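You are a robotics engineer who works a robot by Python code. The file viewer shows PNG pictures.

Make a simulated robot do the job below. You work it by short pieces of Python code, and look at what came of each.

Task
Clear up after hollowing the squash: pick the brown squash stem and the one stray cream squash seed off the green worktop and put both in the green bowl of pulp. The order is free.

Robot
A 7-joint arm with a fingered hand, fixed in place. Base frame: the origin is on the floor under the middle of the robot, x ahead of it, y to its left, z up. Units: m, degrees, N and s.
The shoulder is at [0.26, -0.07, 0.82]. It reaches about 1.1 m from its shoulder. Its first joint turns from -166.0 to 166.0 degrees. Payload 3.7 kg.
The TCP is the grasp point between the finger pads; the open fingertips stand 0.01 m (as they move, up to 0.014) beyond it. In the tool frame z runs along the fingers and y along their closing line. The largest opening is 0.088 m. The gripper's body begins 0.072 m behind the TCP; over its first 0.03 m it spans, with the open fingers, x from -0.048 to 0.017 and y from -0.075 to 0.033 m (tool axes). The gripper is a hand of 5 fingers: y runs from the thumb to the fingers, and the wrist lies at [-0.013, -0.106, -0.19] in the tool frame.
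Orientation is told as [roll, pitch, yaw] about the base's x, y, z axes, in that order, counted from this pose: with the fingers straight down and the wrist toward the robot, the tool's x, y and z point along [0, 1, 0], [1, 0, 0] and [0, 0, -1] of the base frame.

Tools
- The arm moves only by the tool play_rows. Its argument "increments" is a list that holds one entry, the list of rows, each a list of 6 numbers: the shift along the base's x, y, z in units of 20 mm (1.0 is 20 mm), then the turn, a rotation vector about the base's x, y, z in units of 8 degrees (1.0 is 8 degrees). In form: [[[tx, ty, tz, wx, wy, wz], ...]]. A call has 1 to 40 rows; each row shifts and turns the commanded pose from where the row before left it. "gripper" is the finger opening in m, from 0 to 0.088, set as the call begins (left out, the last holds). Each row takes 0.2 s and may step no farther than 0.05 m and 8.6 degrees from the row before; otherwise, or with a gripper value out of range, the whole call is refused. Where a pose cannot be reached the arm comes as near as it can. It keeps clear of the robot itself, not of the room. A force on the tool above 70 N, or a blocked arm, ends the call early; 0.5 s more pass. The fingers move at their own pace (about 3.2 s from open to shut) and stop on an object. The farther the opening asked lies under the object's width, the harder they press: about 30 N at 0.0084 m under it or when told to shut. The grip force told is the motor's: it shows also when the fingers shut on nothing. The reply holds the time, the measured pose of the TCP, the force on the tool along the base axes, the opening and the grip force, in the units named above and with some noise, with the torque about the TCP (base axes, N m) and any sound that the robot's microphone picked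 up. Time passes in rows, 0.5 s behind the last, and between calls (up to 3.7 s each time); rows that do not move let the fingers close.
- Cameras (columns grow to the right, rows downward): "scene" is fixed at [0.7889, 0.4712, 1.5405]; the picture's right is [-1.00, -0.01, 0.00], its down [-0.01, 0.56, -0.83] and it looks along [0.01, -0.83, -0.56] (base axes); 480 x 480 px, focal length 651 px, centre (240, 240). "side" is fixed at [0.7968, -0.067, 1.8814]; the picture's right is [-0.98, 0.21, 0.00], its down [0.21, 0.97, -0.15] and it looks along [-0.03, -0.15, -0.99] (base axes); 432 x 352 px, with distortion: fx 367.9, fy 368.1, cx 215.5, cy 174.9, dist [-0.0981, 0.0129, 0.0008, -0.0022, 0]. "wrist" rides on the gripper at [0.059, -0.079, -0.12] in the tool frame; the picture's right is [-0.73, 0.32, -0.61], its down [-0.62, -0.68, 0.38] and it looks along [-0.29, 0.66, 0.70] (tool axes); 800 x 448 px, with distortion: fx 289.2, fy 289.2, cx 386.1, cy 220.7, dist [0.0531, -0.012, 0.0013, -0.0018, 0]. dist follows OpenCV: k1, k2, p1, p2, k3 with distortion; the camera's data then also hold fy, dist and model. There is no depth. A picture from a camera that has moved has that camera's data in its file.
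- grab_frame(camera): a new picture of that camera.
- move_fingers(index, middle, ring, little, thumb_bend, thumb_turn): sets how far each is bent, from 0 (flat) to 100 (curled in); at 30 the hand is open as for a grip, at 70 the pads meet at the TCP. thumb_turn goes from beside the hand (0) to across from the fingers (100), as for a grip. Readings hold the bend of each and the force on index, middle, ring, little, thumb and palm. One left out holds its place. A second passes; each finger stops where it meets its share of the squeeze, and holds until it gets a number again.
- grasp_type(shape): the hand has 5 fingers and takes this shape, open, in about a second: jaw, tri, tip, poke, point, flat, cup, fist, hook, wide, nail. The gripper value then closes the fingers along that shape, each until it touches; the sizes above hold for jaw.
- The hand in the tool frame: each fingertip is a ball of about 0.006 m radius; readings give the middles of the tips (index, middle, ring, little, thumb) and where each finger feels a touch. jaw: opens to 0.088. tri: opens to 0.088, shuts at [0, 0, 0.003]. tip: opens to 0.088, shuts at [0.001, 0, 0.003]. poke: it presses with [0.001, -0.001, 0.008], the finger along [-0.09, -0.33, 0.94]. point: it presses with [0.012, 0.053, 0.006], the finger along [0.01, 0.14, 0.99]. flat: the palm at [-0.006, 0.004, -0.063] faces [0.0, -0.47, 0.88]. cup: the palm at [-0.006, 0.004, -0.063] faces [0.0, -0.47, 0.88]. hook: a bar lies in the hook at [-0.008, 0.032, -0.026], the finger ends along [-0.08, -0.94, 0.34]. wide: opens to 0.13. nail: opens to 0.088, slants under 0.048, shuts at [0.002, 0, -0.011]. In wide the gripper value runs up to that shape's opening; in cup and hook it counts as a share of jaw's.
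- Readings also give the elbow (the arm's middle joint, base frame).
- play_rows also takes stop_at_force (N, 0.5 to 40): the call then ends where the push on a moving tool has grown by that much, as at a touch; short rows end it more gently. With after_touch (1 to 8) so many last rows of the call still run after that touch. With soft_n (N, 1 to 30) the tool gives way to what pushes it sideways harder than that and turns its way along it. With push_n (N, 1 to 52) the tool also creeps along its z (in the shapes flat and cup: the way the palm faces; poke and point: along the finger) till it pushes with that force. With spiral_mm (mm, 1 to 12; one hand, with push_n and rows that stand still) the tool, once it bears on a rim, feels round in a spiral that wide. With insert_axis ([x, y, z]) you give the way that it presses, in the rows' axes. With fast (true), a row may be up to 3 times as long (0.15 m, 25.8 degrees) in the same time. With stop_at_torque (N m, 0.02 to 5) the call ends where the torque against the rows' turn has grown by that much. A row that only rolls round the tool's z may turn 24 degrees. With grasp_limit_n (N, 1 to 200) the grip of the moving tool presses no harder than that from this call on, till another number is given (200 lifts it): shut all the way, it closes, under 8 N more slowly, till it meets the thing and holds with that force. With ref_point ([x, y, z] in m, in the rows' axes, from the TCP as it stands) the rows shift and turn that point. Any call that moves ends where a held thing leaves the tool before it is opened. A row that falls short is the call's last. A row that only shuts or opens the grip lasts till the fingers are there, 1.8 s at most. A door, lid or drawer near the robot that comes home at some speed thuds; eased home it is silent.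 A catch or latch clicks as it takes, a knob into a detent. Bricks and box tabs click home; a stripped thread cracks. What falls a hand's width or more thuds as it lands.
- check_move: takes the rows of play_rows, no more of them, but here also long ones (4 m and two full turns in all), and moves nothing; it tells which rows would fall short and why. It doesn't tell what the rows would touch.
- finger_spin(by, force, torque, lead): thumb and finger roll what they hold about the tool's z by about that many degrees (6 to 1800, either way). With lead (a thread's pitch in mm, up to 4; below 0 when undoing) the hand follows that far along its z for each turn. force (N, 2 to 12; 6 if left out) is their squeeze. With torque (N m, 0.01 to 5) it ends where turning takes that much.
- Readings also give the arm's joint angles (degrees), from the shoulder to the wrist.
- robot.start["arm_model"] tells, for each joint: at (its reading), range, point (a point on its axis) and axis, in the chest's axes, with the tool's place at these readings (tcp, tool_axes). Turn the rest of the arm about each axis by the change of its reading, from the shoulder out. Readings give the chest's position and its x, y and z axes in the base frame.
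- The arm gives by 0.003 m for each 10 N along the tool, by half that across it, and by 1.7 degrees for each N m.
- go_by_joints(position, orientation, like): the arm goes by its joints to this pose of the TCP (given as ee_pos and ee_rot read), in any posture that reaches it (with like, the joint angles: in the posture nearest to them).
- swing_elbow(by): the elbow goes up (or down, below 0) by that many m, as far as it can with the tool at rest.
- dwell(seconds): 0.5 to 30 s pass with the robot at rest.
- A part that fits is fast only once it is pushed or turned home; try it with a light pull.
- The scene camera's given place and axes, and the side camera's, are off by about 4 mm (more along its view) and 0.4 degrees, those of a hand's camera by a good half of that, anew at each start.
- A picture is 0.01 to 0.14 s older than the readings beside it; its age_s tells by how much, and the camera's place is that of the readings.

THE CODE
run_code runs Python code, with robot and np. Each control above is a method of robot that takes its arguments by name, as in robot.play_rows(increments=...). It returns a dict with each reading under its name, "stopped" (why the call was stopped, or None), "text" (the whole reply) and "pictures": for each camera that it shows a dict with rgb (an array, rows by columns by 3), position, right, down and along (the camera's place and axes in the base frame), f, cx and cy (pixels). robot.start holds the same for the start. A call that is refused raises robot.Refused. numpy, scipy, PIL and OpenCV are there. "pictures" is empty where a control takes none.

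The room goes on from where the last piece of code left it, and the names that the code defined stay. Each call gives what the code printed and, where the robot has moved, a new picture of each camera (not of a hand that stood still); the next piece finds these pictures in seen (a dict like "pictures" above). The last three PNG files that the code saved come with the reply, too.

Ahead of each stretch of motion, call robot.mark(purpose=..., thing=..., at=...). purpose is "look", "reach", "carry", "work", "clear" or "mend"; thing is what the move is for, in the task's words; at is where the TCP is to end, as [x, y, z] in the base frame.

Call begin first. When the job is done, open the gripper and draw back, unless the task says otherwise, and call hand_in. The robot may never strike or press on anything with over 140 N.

Request:
begin()

```text
The code runs in /workdir/runs/start0.
t: 0.0
ee_pos: [0.5457, -0.34, 1.1726]
ee_rot: [0.0, -0.1, 0.1]
ft_force: [0.3, 0.4, 0.5]
ft_torque: [-0.03, 0.0, -0.02]
width: 0.0879
finger_force: 0.0
shape: jaw
bend: [30.0, 30.0, 30.0, 30.0, 30.0, 97.0]
finger forces: [0.1, 0.0, 0.1, 0.0, 0.0, 0.0]
fingertips: [[0.005, 0.0492, 0.0014], [-0.0095, 0.0496, 0.0027], [-0.0227, 0.0498, -0.0004], [-0.0362, 0.0479, -0.0161], [0.0003, -0.05, 0.001]]
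joint angles: [3.7, -19.7, -36.3, 98.7, 12.7, 69.1, -42.8]
elbow: [0.137, -0.0866, 1.2705]
chest position: [0.261, -0.0007, 0.8189]
chest axes: [[1.0, -0.0002, -0.0007], [0.0002, 1.0, 0.0006], [0.0007, -0.0006, 1.0]]
at 0 s; pictures: scene, wrist, side
```

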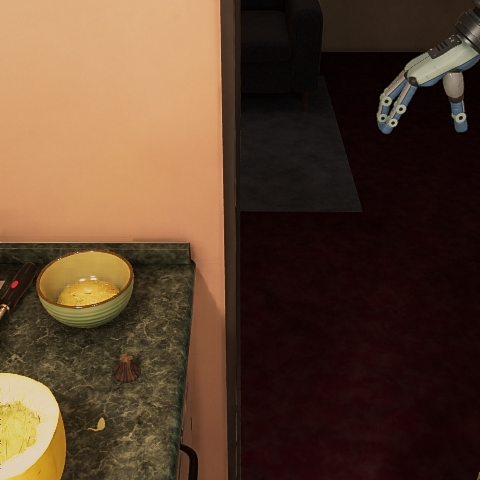

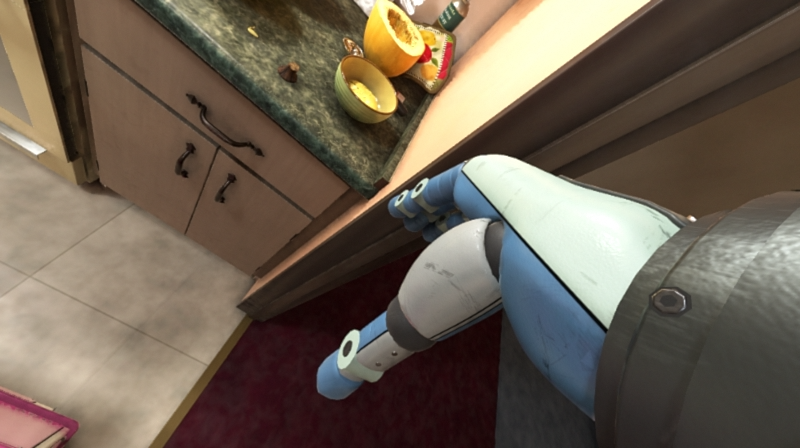

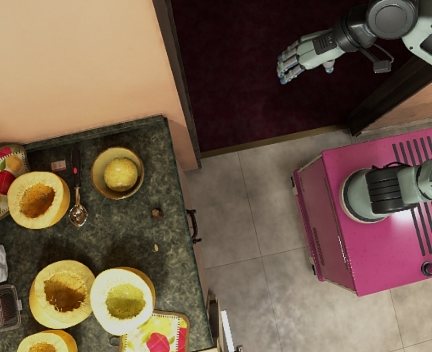

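```python
import numpy as np, cv2
from PIL import Image
S=robot.start
print({k:v for k,v in S.items() if k not in('pictures','text')})
for n,p in S['pictures'].items():
    print(n,{k:v for k,v in p.items() if k!='rgb'})
def crop(p,box,s,name):
    im=Image.fromarray(np.asarray(p['rgb']).astype(np.uint8)).crop(box)
    im=im.resize((int(im.width*s),int(im.height*s)),Image.BICUBIC); im.save(name)
P=S['pictures']
crop(P['scene'],(0,230,250,480),4,'a.png')
crop(P['side'],(60,100,260,300),5,'b.png')
crop(P['wrist'],(200,0,480,200),4,'c.png')
```

```text
{'stopped': None, 't': 0.0, 'ee_pos': [0.5457, -0.34, 1.1726], 'ee_rot': [0.0, -0.1, 0.1], 'ft_force': [0.3, 0.4, 0.5], 'ft_torque': [-0.03, 0.0, -0.02], 'width': 0.0879, 'finger_force': 0.0, 'shape': 'jaw', 'bend': [30.0, 30.0, 30.0, 30.0, 30.0, 97.0], 'finger forces': [0.1, 0.0, 0.1, 0.0, 0.0, 0.0], 'fingertips': [[0.005, 0.0492, 0.0014], [-0.0095, 0.0496, 0.0027], [-0.0227, 0.0498, -0.0004], [-0.0362, 0.0479, -0.0161], [0.0003, -0.05, 0.001]], 'joint angles': [3.7, -19.7, -36.3, 98.7, 12.7, 69.1, -42.8], 'elbow': [0.137, -0.0866, 1.2705], 'chest position': [0.261, -0.0007, 0.8189], 'chest axes': [[1.0, -0.0002, -0.0007], [0.0002, 1.0, 0.0006], [0.0007, -0.0006, 1.0]], 'arm_model': {'at': [3.65, -19.74, -36.28, 98.69, 12.72, 69.06, -42.8], 'range': [[-164.0, 164.0], [-84.0, 118.0], [-147.0, 147.0], [2.0, 147.0], [-164.0, 164.0], [-115.0, 115.0], [-172.0, 172.0]], 'point': [[-0.0005, -0.0696, -0.1594], [-0.0006, -0.0695, 0.0006], [-0.0478, -0.0664, 0.1322], [-0.1279, -0.0859, 0.4509], [-0.0365, -0.173, 0.5085], [0.1778, -0.3515, 0.5444], [0.22, -0.3516, 0.4885]], 'axis': [[0.0007, -0.0006, -1.0], [0.0637, 0.998, -0.0006], [-0.3377, 0.0221, 0.941], [0.6071, 0.7691, 0.1998], [0.7621, -0.6347, 0.1278], [0.5426, 0.7338, 0.4088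], [0.6023, -0.0006, -0.7983]], 'slides': [False, False, False, False, False, False, False], 'tcp': [0.2839, -0.3391, 0.3547], 'tool_axes': [[0.0002, 1.0, -0.0006], [1.0, -0.0002, 0.0006], [0.0006, -0.0006, -1.0]]}}
scene {'position': array([0.7889, 0.4712, 1.5405]), 'right': array([-1.  , -0.01,  0.  ]), 'down': array([-0.0056,  0.559 , -0.8291]), 'along': array([ 0.0083, -0.8291, -0.559 ]), 'f': 650.9, 'cx': 240.0, 'cy': 240.0, 'age_s': 0.108}
wrist {'position': array([ 0.4662, -0.281 ,  1.2924]), 'right': array([ 0.3221, -0.7268,  0.6066]), 'down': array([-0.6813, -0.6229, -0.3845]), 'along': array([ 0.6573, -0.2895, -0.6958]), 'f': 289.2, 'cx': 386.1, 'cy': 220.7, 'fy': 289.2, 'dist': array([ 0.0531, -0.012 ,  0.0013, -0.0018,  0.    ]), 'model': 'radial', 'age_s': 0.041}
side {'position': array([ 0.7968, -0.067 ,  1.8814]), 'right': array([-0.9767,  0.2145,  0.    ]), 'down': array([ 0.212 ,  0.9655, -0.1512]), 'along': array([-0.0324, -0.1477, -0.9885]), 'f': 367.9, 'cx': 215.5, 'cy': 174.9, 'fy': 368.1, 'dist': array([-0.0981,  0.0129,  0.0008, -0.0022,  0.    ]), 'model': 'radial', 'age_s': 0.091}
at 0 s; pictures: a.png, b.png, c.png
```

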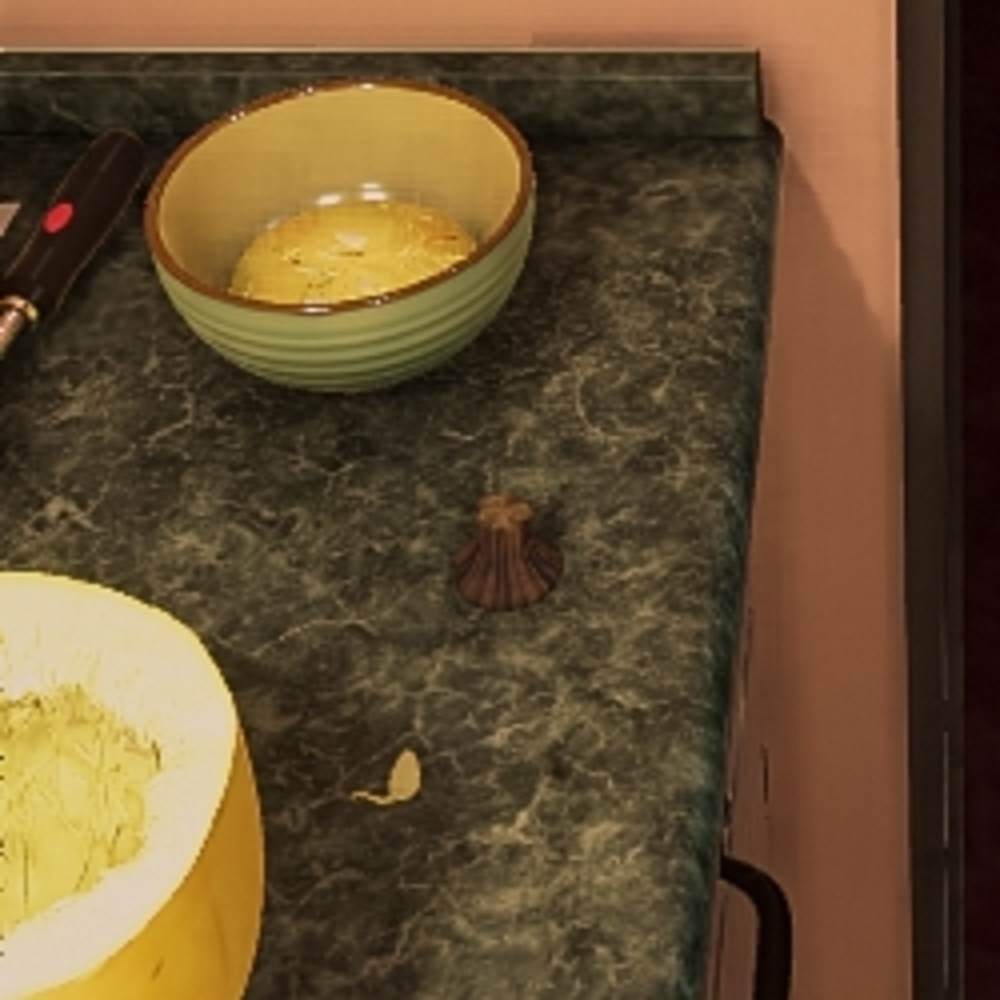

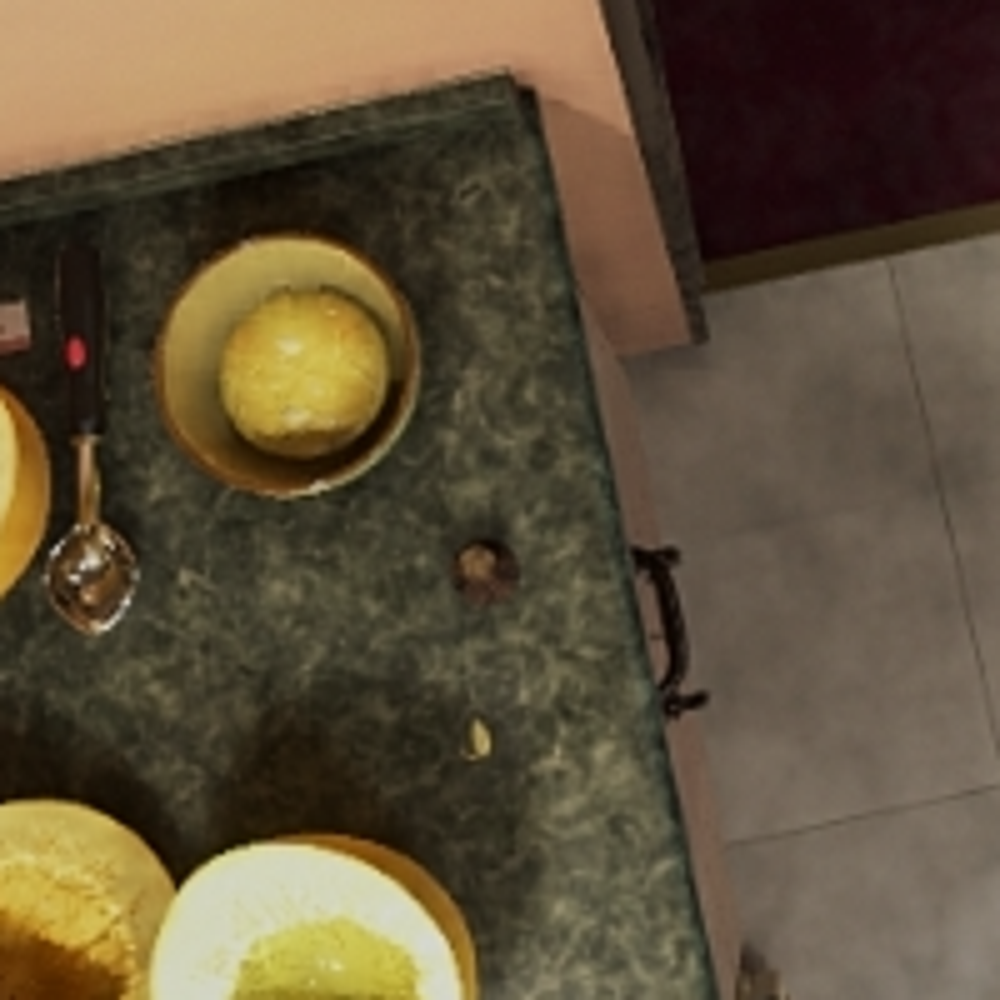

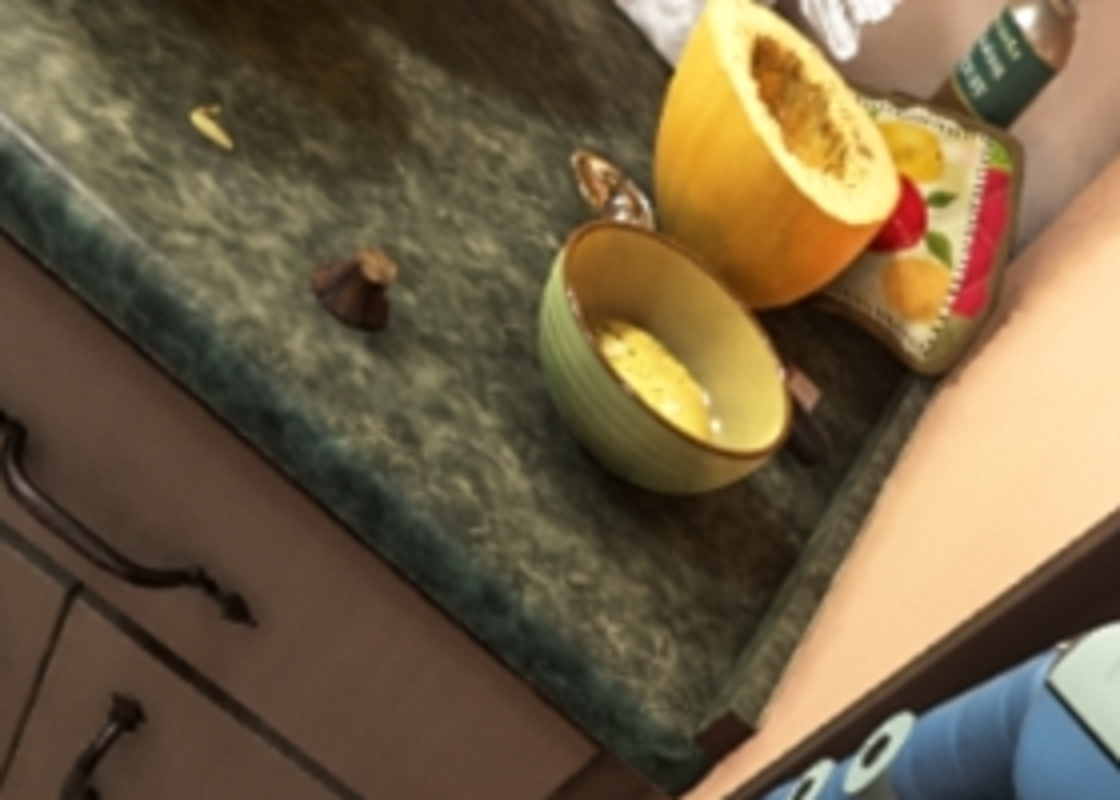

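```python
def K(p): return np.array([[p['f'],0,p['cx']],[0,p.get('fy',p['f']),p['cy']],[0,0,1.]])
def D(p): return np.array(p.get('dist',np.zeros(5)),float)
def RR(p): return np.array([p['right'],p['down'],p['along']],float)
def ray(p,uv):
    x=cv2.undistortPointsIter(np.array([[uv]],float),K(p),D(p),None,None,(3,100,1e-9))[0,0]
    d=RR(p).T@np.array([x[0],x[1],1]); return np.array(p['position'],float),d/np.linalg.norm(d)
def proj(p,X):
    X=np.atleast_2d(np.array(X,float)); c=(RR(p)@(X-p['position']).T).T
    return cv2.projectPoints(c,np.zeros(3),np.zeros(3),K(p),D(p))[0][:,0]
def tri(obs):
    A=np.zeros((3,3));b=np.zeros(3)
    for p,uv in obs:
        o,d=ray(p,uv);M=np.eye(3)-np.outer(d,d);A+=M;b+=M@o
    X=np.linalg.solve(A,b)
    return X.round(4),[(proj(p,X)[0]-uv).round(1) for p,uv in obs]
def onz(p,uv,z):
    o,d=ray(p,uv);return (o+d*(z-o[2])/d[2]).round(4)
a=lambda x,y:(x/4-.5,230+y/4-.5)
b=lambda x,y:(60+x/5-.5,100+y/5-.5)
c=lambda x,y:(200+x/4-.5,y/4-.5)
sc,sd,wr=P['scene'],P['side'],P['wrist']
print('seed',tri([(sc,a(405,777)),(sd,b(480,739)),(wr,c(211,129))]))
print('stemtop',tri([(sc,a(504,511)),(sd,b(478,562)),(wr,c(377,267))]))
print('stembase',tri([(sc,a(509,573)),(sd,b(486,571)),(wr,c(350,295))]))
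print('bowl rim',tri([(sc,a(340,193)),(sd,b(286,365)),(wr,c(676,338))]))
print('splash corner',tri([(sc,a(757,52)),(sd,b(510,70)),(wr,c(750,720))]))
for n in ['scene','side','wrist']:
    crop(P[n],(0,0,P[n]['rgb'].shape[1],P[n]['rgb'].shape[0]),2.5 if n!='wrist' else 1.8,n+'.png')
```

```text
seed (array([ 0.9599, -0.0569,  0.9152]), [array([ 2.5, -0.3]), array([-0.7,  1.1]), array([1.1, 0.8])])
stemtop (array([ 0.9404, -0.1455,  0.9388]), [array([3. , 0.3]), array([-1.,  1.]), array([1.2, 0.4])])
stembase (array([ 0.9406, -0.141 ,  0.9163]), [array([ 2.8, -0.4]), array([-0.9,  1.3]), array([1.1, 0.9])])
bowl rim (array([ 1.0104, -0.2578,  0.981 ]), [array([3.8, 1.3]), array([-1.4,  1.3]), array([1.8, 0.2])])
splash corner (array([ 0.8746, -0.3939,  0.9499]), [array([3.4, 1. ]), array([-1.4,  1.4]), array([2.2, 0.3])])
at 0 s; pictures: scene.png, side.png, wrist.png
```

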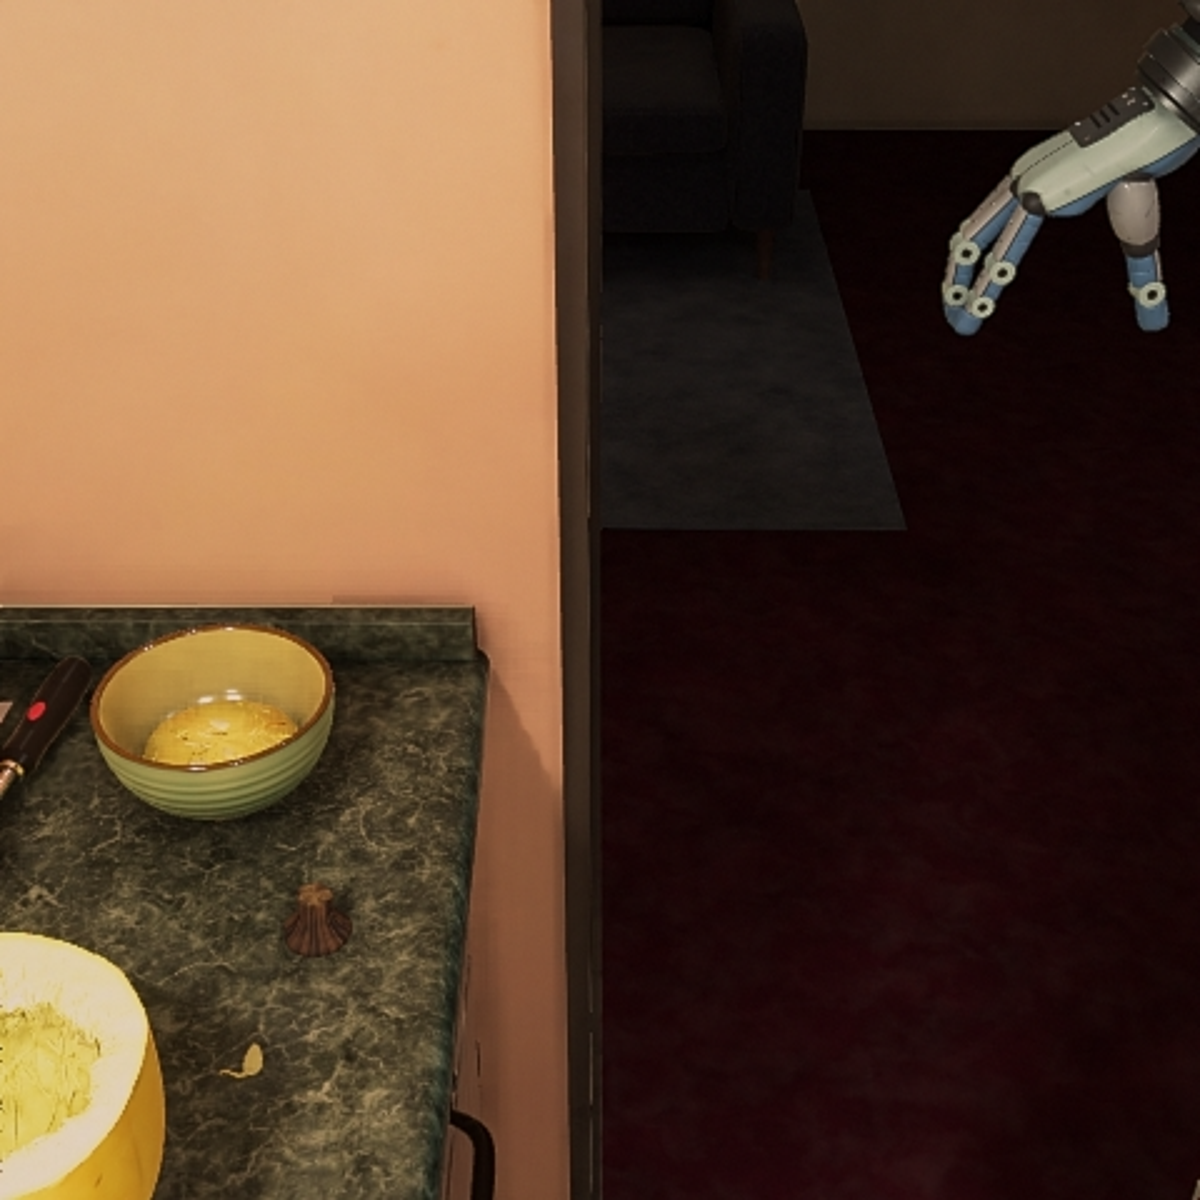

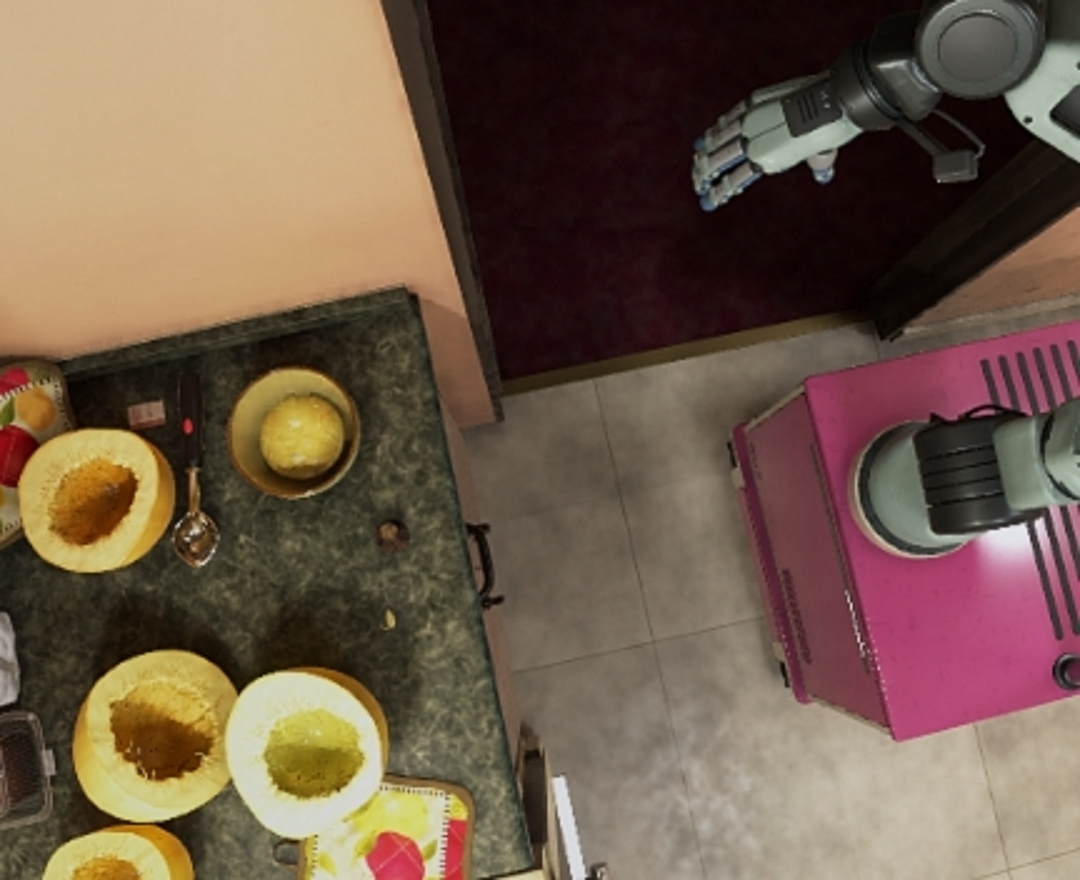

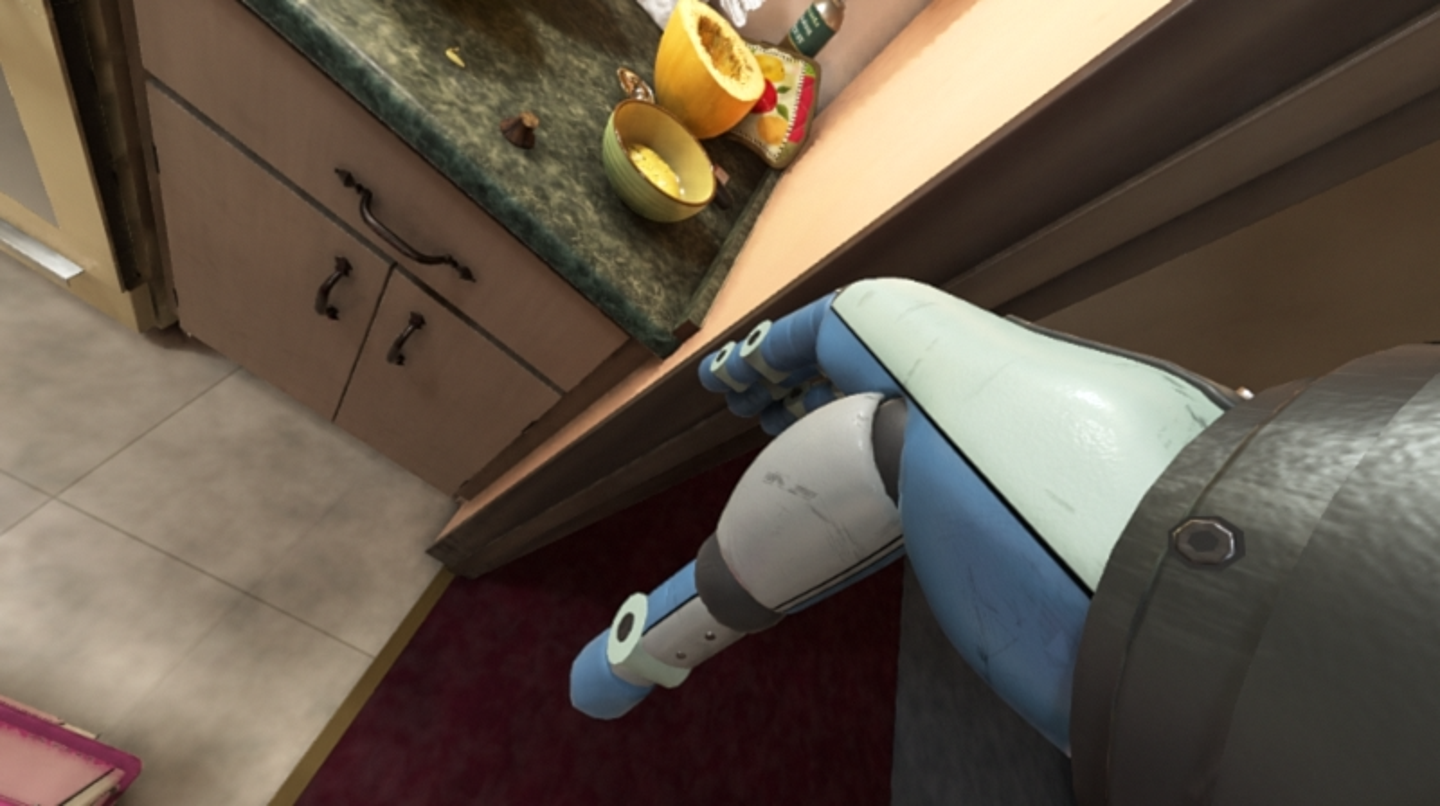

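```python
def avg(cam,n=6):
    L=[robot.grab_frame(camera=cam)['pictures'][cam] for _ in range(n)]
    p=dict(L[-1]);p['rgb']=np.mean([np.asarray(l['rgb'],float) for l in L],0)
    for k in('position','right','down','along'): p[k]=np.mean([l[k] for l in L],0)
    return p
sc0,sd0,wr0=avg('scene'),avg('side'),avg('wrist')
def cr(p,box,s,g=1.0):
    x=np.clip(255*(np.asarray(p['rgb'],float)/255)**g,0,255).astype(np.uint8)
    im=Image.fromarray(x).crop(box); return im.resize((int(im.width*s),int(im.height*s)),Image.BICUBIC)
def row(ims,name):
    W=sum(i.width for i in ims);H=max(i.height for i in ims);o=Image.new('RGB',(W,H));x=0
    for i in ims:o.paste(i,(x,0));x+=i.width
    o.save(name)
row([cr(sc0,(106,346,146,386),12,.7),cr(sd0,(137,193,177,233),12,.7),cr(wr0,(268,52,308,92),12,.7)],'a.png')
row([cr(sc0,(80,404,120,444),12),cr(sd0,(136,228,176,268),12),cr(wr0,(232,12,272,52),12)],'b.png')
row([cr(sc0,(360,60,480,150),6),cr(sd0,(260,20,350,110),6)],'c.png')
from scipy.spatial.transform import Rotation as Rot
R0=np.array([[0,1,0],[1,0,0],[0,0,-1.]]).T
def Rtool(r): return Rot.from_euler('xyz',r,degrees=True).as_matrix()@R0
def tips(r): return np.array(r['ee_pos'])+(Rtool(r['ee_rot'])@np.array(r['fingertips']).T).T
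T=tips(S);print(T)
print((proj(sc0,T)+.5-[360,60])*6);print((proj(sd0,T)+.5-[260,20])*6+[720,0]);print(proj(wr0,T)*1.8)
for z in(0.98,1.0,1.02,1.04):
    print(z,[onz(sd0,(u/2.5,v/2.5),z) for u,v in[(305,752),(305,671),(384,750),(358,690)]],[onz(sc0,(u/2.5,v/2.5),z) for u,v in[(20,932),(148,1040),(110,965)]])
```

```text
[[ 0.59489357 -0.33491413  1.17128587]
 [ 0.59532114 -0.34941341  1.16998657]
 [ 0.59553877 -0.36261305  1.17308692]
 [ 0.59363494 -0.37611639  1.18878358]
 [ 0.49570137 -0.33978726  1.17151274]]
[[186.82302926 441.51844717]
 [172.56780434 419.75904826]
 [163.03852229 383.17088721]
 [169.55191149 295.61681831]
 [625.96224835 433.27675784]]
[[ 863.24688817  365.87383811]
 [ 850.84150167  329.02414958]
 [ 842.20428643  290.39793899]
 [ 845.45354513  233.09217402]
 [1133.36215274  299.31834702]]
[[715.20630936 376.02192682]
 [741.74694634 401.96151778]
 [772.70662366 420.63882761]
 [829.6368388  432.23067825]
 [602.00469054 674.20519884]]
0.98 [array([1.0507, 0.0477, 0.98  ]), array([ 1.0361, -0.0274,  0.98  ]), array([0.9759, 0.0613, 0.98  ]), array([9.893e-01, 8.000e-04, 9.800e-01])] [array([ 1.0688, -0.0765,  0.98  ]), array([ 0.9925, -0.012 ,  0.98  ]), array([ 1.0208, -0.056 ,  0.98  ])]
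1.0 [array([1.045 , 0.0452, 1.    ]), array([ 1.0308, -0.0283,  1.    ]), array([0.9719, 0.0585, 1.    ]), array([ 9.85e-01, -7.00e-04,  1.00e+00])] [array([ 1.0588, -0.0569,  1.    ]), array([0.9853, 0.0052, 1.    ]), array([ 1.0125, -0.0372,  1.    ])]
1.02 [array([1.0394, 0.0426, 1.02  ]), array([ 1.0255, -0.0291,  1.02  ]), array([0.9679, 0.0556, 1.02  ]), array([ 0.9807, -0.0022,  1.02  ])] [array([ 1.0488, -0.0374,  1.02  ]), array([0.978 , 0.0225, 1.02  ]), array([ 1.0042, -0.0184,  1.02  ])]
1.04 [array([1.0338, 0.0401, 1.04  ]), array([ 1.0202, -0.03  ,  1.04  ]), array([0.964 , 0.0528, 1.04  ]), array([ 0.9764, -0.0037,  1.04  ])] [array([ 1.0388, -0.0178,  1.04  ]), array([0.9707, 0.0397, 1.04  ]), array([9.959e-01, 4.000e-04, 1.040e+00])]
at 0 s; pictures: a.png, b.png, c.png
```

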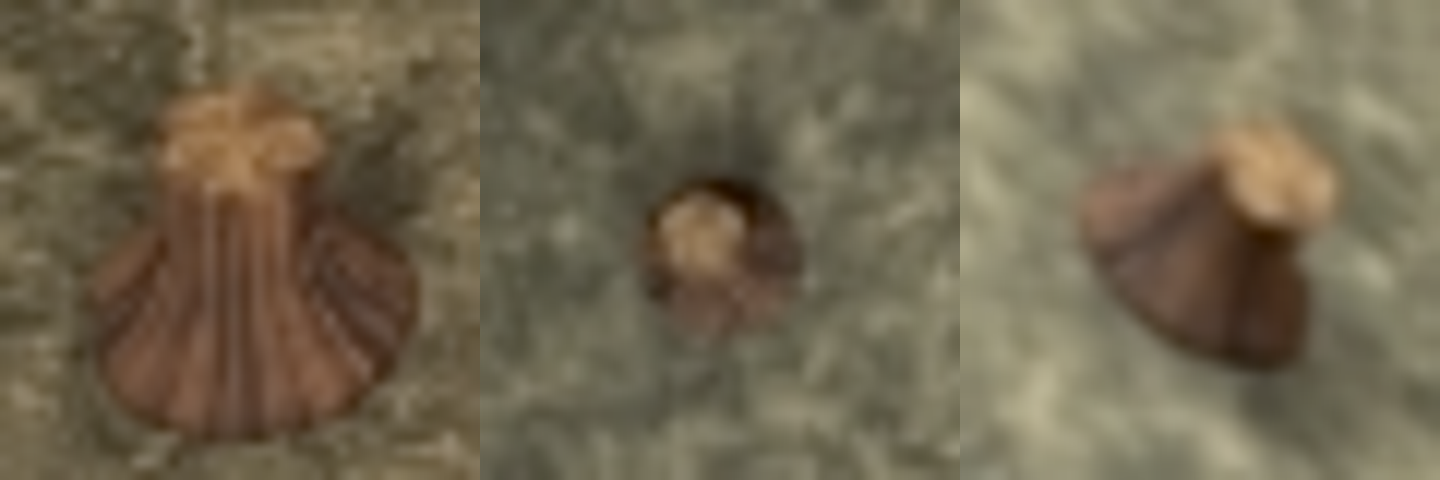

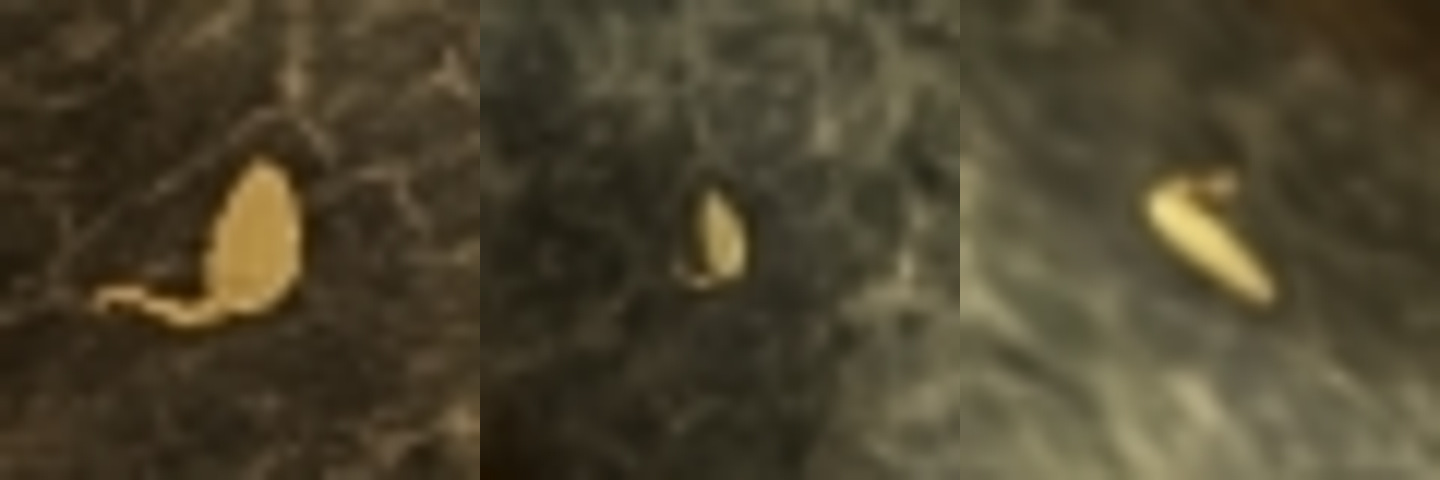

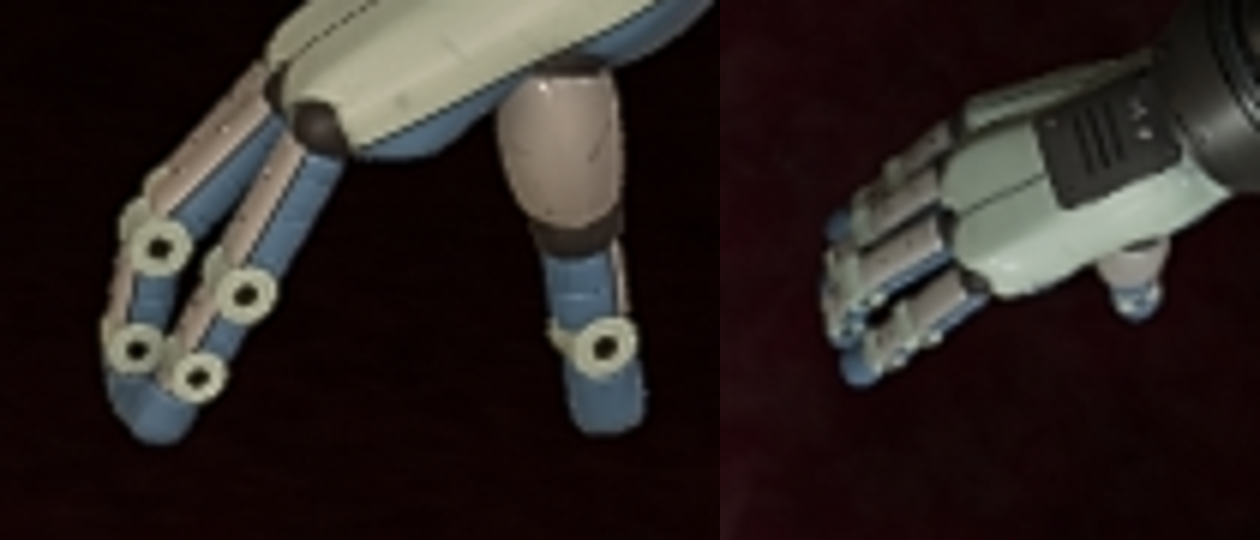

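```python
from scipy.optimize import least_squares
def adj(p,d):
    q=dict(p);Rm=Rot.from_rotvec(d[3:]).as_matrix();M=RR(p)
    q['position']=np.array(p['position'])+M.T@d[:3]
    M2=Rm@M;q['right'],q['down'],q['along']=M2;return q
u=lambda x,y,ox,oy,s,k=0:(ox+(x-k)/s-.5,oy+y/s-.5)
obs=[('stemtop','sc',sc0,u(238,140,106,346,12)),('stemtop','sd',sd0,u(701,232,137,193,12,480)),('stemtop','wr',wr0,u(1273,176,268,52,12,960)),
('stembase','sc',sc0,u(254,322,106,346,12)),('stembase','sd',sd0,u(722,260,137,193,12,480)),('stembase','wr',wr0,u(1197,265,268,52,12,960)),
('seed','sc',sc0,u(254,238,80,404,12)),('seed','sd',sd0,u(721,236,136,228,12,480)),('seed','wr',wr0,u(1208,244,232,12,12,960)),
('bowl','sc',sc0,a(340,193)),('bowl','sd',sd0,b(286,365)),('bowl','wr',wr0,c(676,338)),
('cor','sc',sc0,a(757,52)),('cor','sd',sd0,b(510,70)),('cor','wr',wr0,c(750,720))]
known=[(T[4],'sc',sc0,u(607,408,360,60,6)),(T[0],'sc',sc0,u(165,417,360,60,6)),(T[4],'sd',sd0,u(1135,302,260,20,6,720)),(T[0],'sd',sd0,u(861,367,260,20,6,720))]
def BA(obs,known,show=True):
    names=sorted({o[0] for o in obs});cams=['sc','sd','wr']
    X0=np.concatenate([tri([(o[2],o[3]) for o in obs if o[0]==n])[0] for n in names])
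    def res(v):
        d={k:v[6*i:6*i+6] for i,k in enumerate(cams)};X=dict(zip(names,v[18:].reshape(-1,3)));r=[]
        for n,k,p,uv in obs:r+=list((proj(adj(p,d[k]),X[n])[0]-uv)/(.6 if k!='wr' else .9))
        for Y,k,p,uv in known:r+=list((proj(adj(p,d[k]),Y)[0]-uv)/(1.0 if k!='wr' else 2.5))
        for k in cams:
            s=.55 if k=='wr' else 1
            r+=list(d[k]/(s*np.array([.003,.003,.005,.006,.006,.006])))
        return np.array(r)
    o=least_squares(res,np.r_[np.zeros(18),X0],x_scale=.001)
    sig=np.sqrt(np.diag(np.linalg.inv(o.jac.T@o.jac)))
    d={k:o.x[6*i:6*i+6] for i,k in enumerate(cams)};X=dict(zip(names,o.x[18:].reshape(-1,3)))
    if show:
        print('cost',o.cost,{k:v.round(4) for k,v in d.items()})
        for i,n in enumerate(names):print(n,X[n].round(4),sig[18+3*i:21+3*i].round(4))
    return d,X
dc,X=BA(obs,known)
s_=adj(sc0,dc['sc']);z=X['seed'][2]
print([onz(s_,u(x,y,80,404,12),z) for x,y in[(262,157),(245,316),(207,260),(302,250)]])
print([onz(s_,u(x,y,106,346,12),z) for x,y in[(88,310),(420,310)]],[onz(s_,u(x,y,106,346,12),z+.018) for x,y in[(162,205),(303,205)]])
print([onz(adj(sd0,dc['sd']),b(x,y),X['bowl'][2]) for x,y in[(153,365),(420,365),(286,232),(286,498)]])
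def path(p0,pts,n,rot=(0,0,0)):
    # smooth Bezier through control points, eased
    C=np.array([p0]+list(pts),float)
    def bez(t):
        Q=C.copy()
        while len(Q)>1:Q=Q[:-1]*(1-t)+Q[1:]*t
        return Q[0]
    B=np.array([bez(t) for t in np.linspace(0,1,300)]);L=np.r_[0,np.cumsum(np.linalg.norm(np.diff(B,axis=0),axis=1))]
    s=(1-np.cos(np.pi*np.linspace(0,1,n+1)))/2
    W=np.array([np.interp(s*L[-1],L,B[:,k]) for k in range(3)]).T
    return np.c_[np.diff(W,axis=0)/.02,np.outer(np.diff(s),rot)/8].tolist()
def rep(r):
    print({k:r[k] for k in r if k not in('pictures','text','chest position','chest axes')})
rows=path(S['ee_pos'],[(0.80,-0.15,1.12),(X['stemtop'][0],X['stemtop'][1]+.002,0.99)],18)
print(robot.check_move(increments=[rows+[[0,0,-2.8,0,0,0],[0,0,5,0,0,0],[3.5,-5.7,0,0,0,0],[0,0,-3,0,0,0]]])['text'])
```

```text
cost 4.726026279120124 {'sc': array([ 0.0006,  0.0008,  0.0041,  0.0036, -0.0051, -0.0036]), 'sd': array([ 0.0001,  0.0001, -0.0034,  0.0028,  0.0006,  0.0051]), 'wr': array([ 0.0004,  0.0009, -0.0013,  0.0012, -0.0007,  0.0008])}
bowl [ 1.0091 -0.2569  0.9799] [0.0024 0.0023 0.003 ]
cor [ 0.8736 -0.3935  0.9471] [0.0019 0.0025 0.0029]
seed [ 0.9583 -0.0556  0.9143] [0.0023 0.0022 0.0033]
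stembase [ 0.9394 -0.1396  0.9146] [0.0022 0.0022 0.0031]
stemtop [ 0.9394 -0.1441  0.9374] [0.0022 0.0021 0.003 ]
[array([ 0.9593, -0.0659,  0.9143]), array([ 0.9573, -0.0458,  0.9143]), array([ 0.9624, -0.0528,  0.9143]), array([ 0.9531, -0.0541,  0.9143])]
[array([ 0.9578, -0.1415,  0.9143]), array([ 0.9214, -0.1417,  0.9143])] [array([ 0.9474, -0.1395,  0.9323]), array([ 0.9322, -0.1396,  0.9323])]
[array([ 1.075 , -0.2712,  0.9799]), array([ 0.9427, -0.2428,  0.9799]), array([ 0.9973, -0.3243,  0.9799]), array([ 1.0202, -0.1912,  0.9799])]
every row is in reach
fingertips at the last pose, as now bent (base frame): [[1.057, -0.251, 0.973], [1.058, -0.265, 0.972], [1.058, -0.279, 0.975], [1.056, -0.292, 0.991], [0.958, -0.256, 0.974]]
at 0 s; pictures: scene, wrist, side
```

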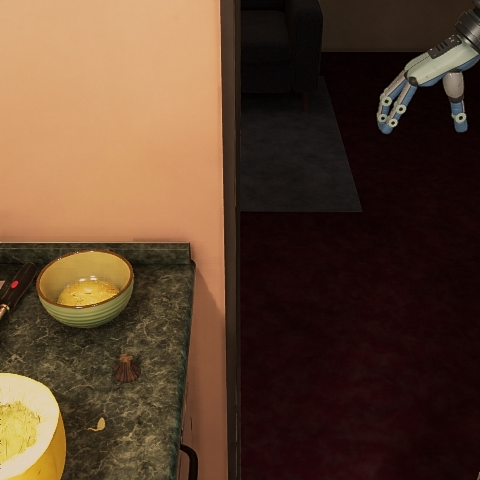

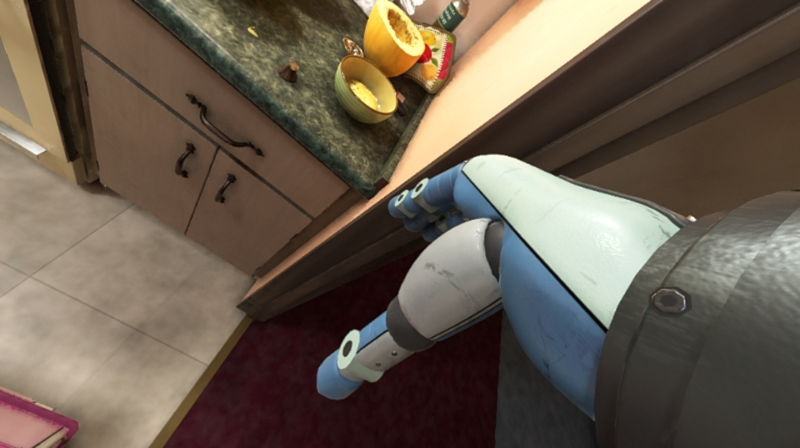

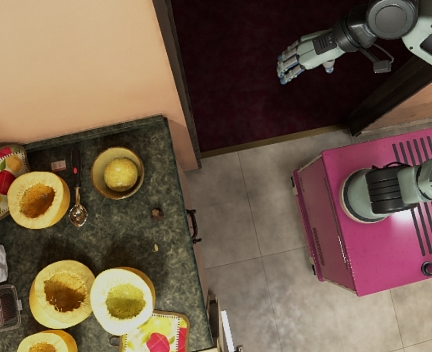

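```python
robot.mark(purpose='reach',thing='brown squash stem',at=[0.939,-0.140,0.934])
rows=path(S['ee_pos'],[(0.86,-0.14,1.12),(0.9385,-0.140,0.985)],18,rot=(0,0,25))
print(robot.check_move(increments=[rows])['text'])
r=robot.grasp_type(shape='tri')
r=robot.play_rows(increments=[rows],gripper=0.046);rep(r)
sc1,sd1,wr1=avg('scene',4),avg('side',4),avg('wrist',4);r1=r
cr(wr1,(0,0,800,448),1.8).save('a.png')
print({n:proj(adj(wr1,dc['wr']),X[n]).round(1) for n in X})
```

```text
every row is in reach
fingertips at the last pose, as now bent (base frame): [[0.98, -0.115, 0.984], [0.987, -0.127, 0.983], [0.992, -0.14, 0.986], [0.996, -0.152, 1.002], [0.892, -0.161, 0.985]]
{'stopped': None, 't': 5.8, 'ee_pos': [0.9373, -0.1395, 0.9853], 'ee_rot': [-0.1, 0.1, 24.8], 'ft_force': [0.0, 0.0, 0.5], 'ft_torque': [-0.03, 0.0, 0.01], 'width': 0.0456, 'finger_force': 0.1, 'shape': 'tri', 'bend': [49.0, 49.0, 95.0, 96.0, 50.0, 100.0], 'finger forces': [0.0, 0.0, 0.0, 0.0, 0.0, 0.0], 'fingertips': [[0.0068, 0.0294, 0.0026], [-0.0068, 0.0284, 0.0027], [-0.0215, -0.0064, -0.0457], [-0.0299, -0.0069, -0.0518], [-0.0003, -0.029, 0.0026]], 'joint angles': [-3.5, 19.6, -20.7, 86.9, 39.0, 50.5, -58.1], 'elbow': [0.4528, -0.0737, 1.2441], "joints allow a turn about the tool's z of": [160.0, -100.0]}
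{'bowl': array([[522. , 369.3]]), 'cor': array([[525.2, 828.7]]), 'seed': array([[279.9, 188.6]]), 'stembase': array([[318.9, 297.8]]), 'stemtop': array([[338.5, 296.8]])}
at 6 s; pictures: scene, wrist, side, a.png
```

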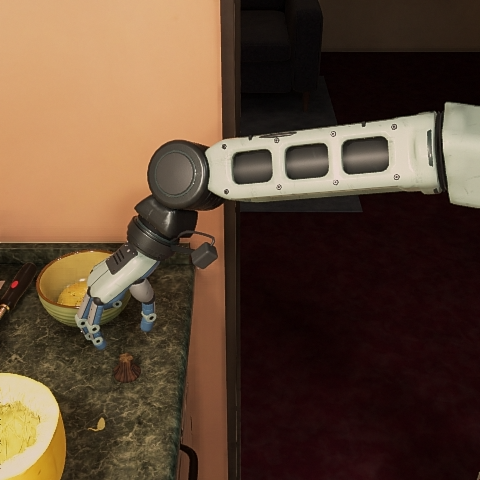

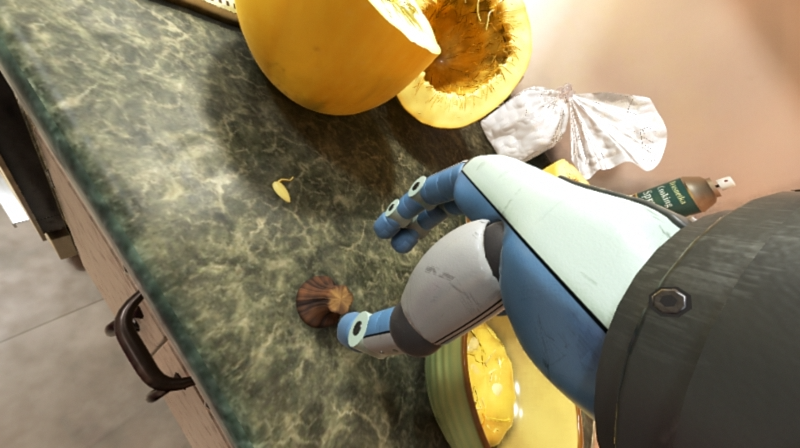

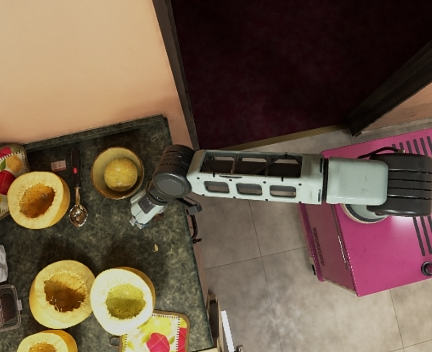

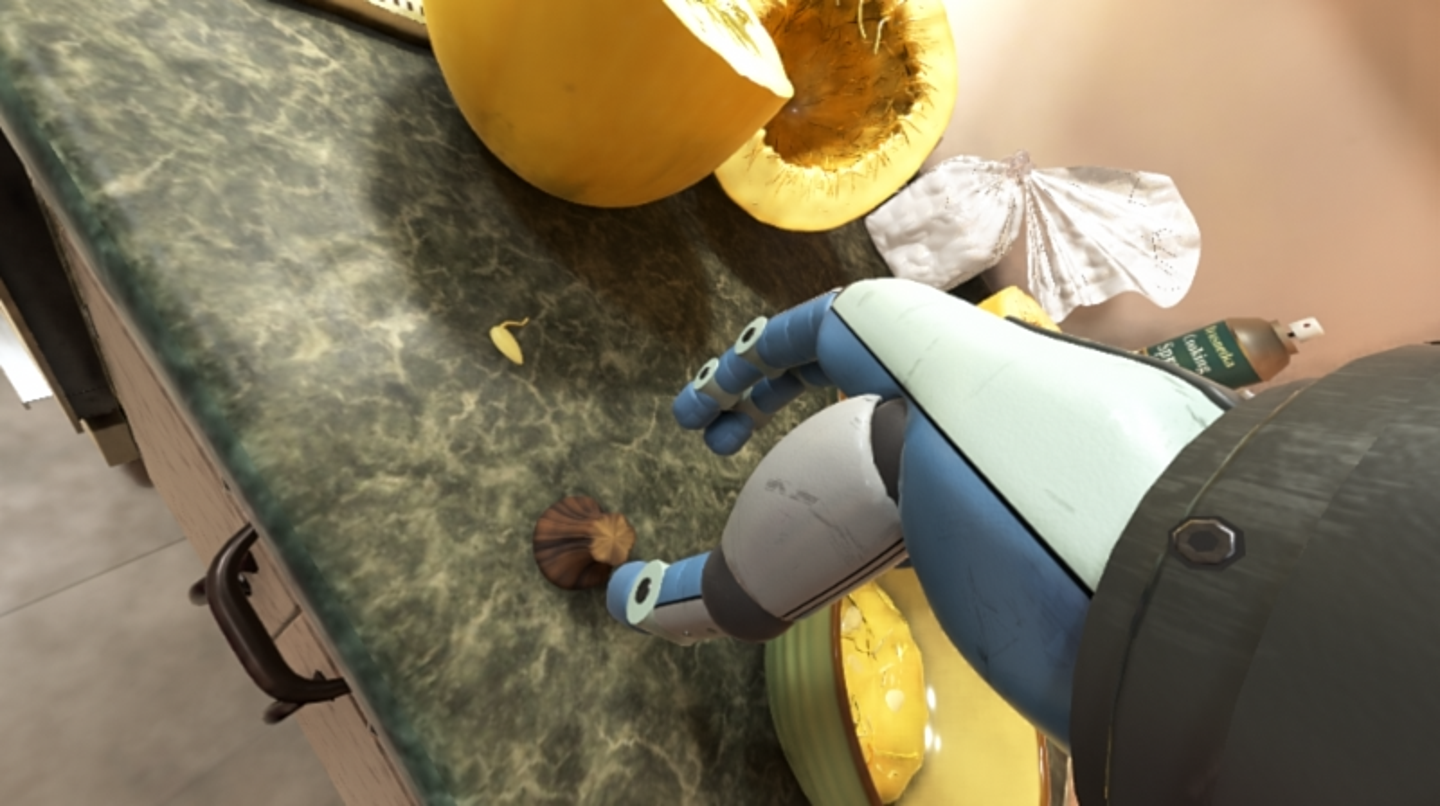

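```python
row([cr(wr1,(285,260,365,340),8,.8),cr(wr1,(262,170,302,210),16)],'a.png')
row([cr(sc1,(70,290,170,390),7,.8),cr(wr1,(325,200,445,360),5)],'b.png')
T1=tips(r1);print(T1)
print((proj(adj(sc1,dc['sc']),T1)+.5-[70,290])*7);print((proj(adj(wr1,dc['wr']),T1)+.5-[325,200])*5+[700,0])
```

```text
[[ 0.96113411 -0.12100128  0.98263683]
 [ 0.96593083 -0.1337667   0.98256231]
 [ 0.94054745 -0.16159579  1.03104856]
 [ 0.94362217 -0.16941669  1.03716407]
 [ 0.91109811 -0.15194245  0.98275115]]
[[221.74826988 379.73720275]
 [207.77919322 330.1790666 ]
 [346.56624269  18.99692333]
 [332.59807266 -35.64832508]
 [528.58723059 261.43478773]]
[[ 988.00866152  144.16574586]
 [1066.32571867  219.05095398]
 [1429.47159666  437.02628   ]
 [1553.78129962  483.02832634]
 [ 835.24275413  627.76243708]]
at 6 s; pictures: a.png, b.png
```

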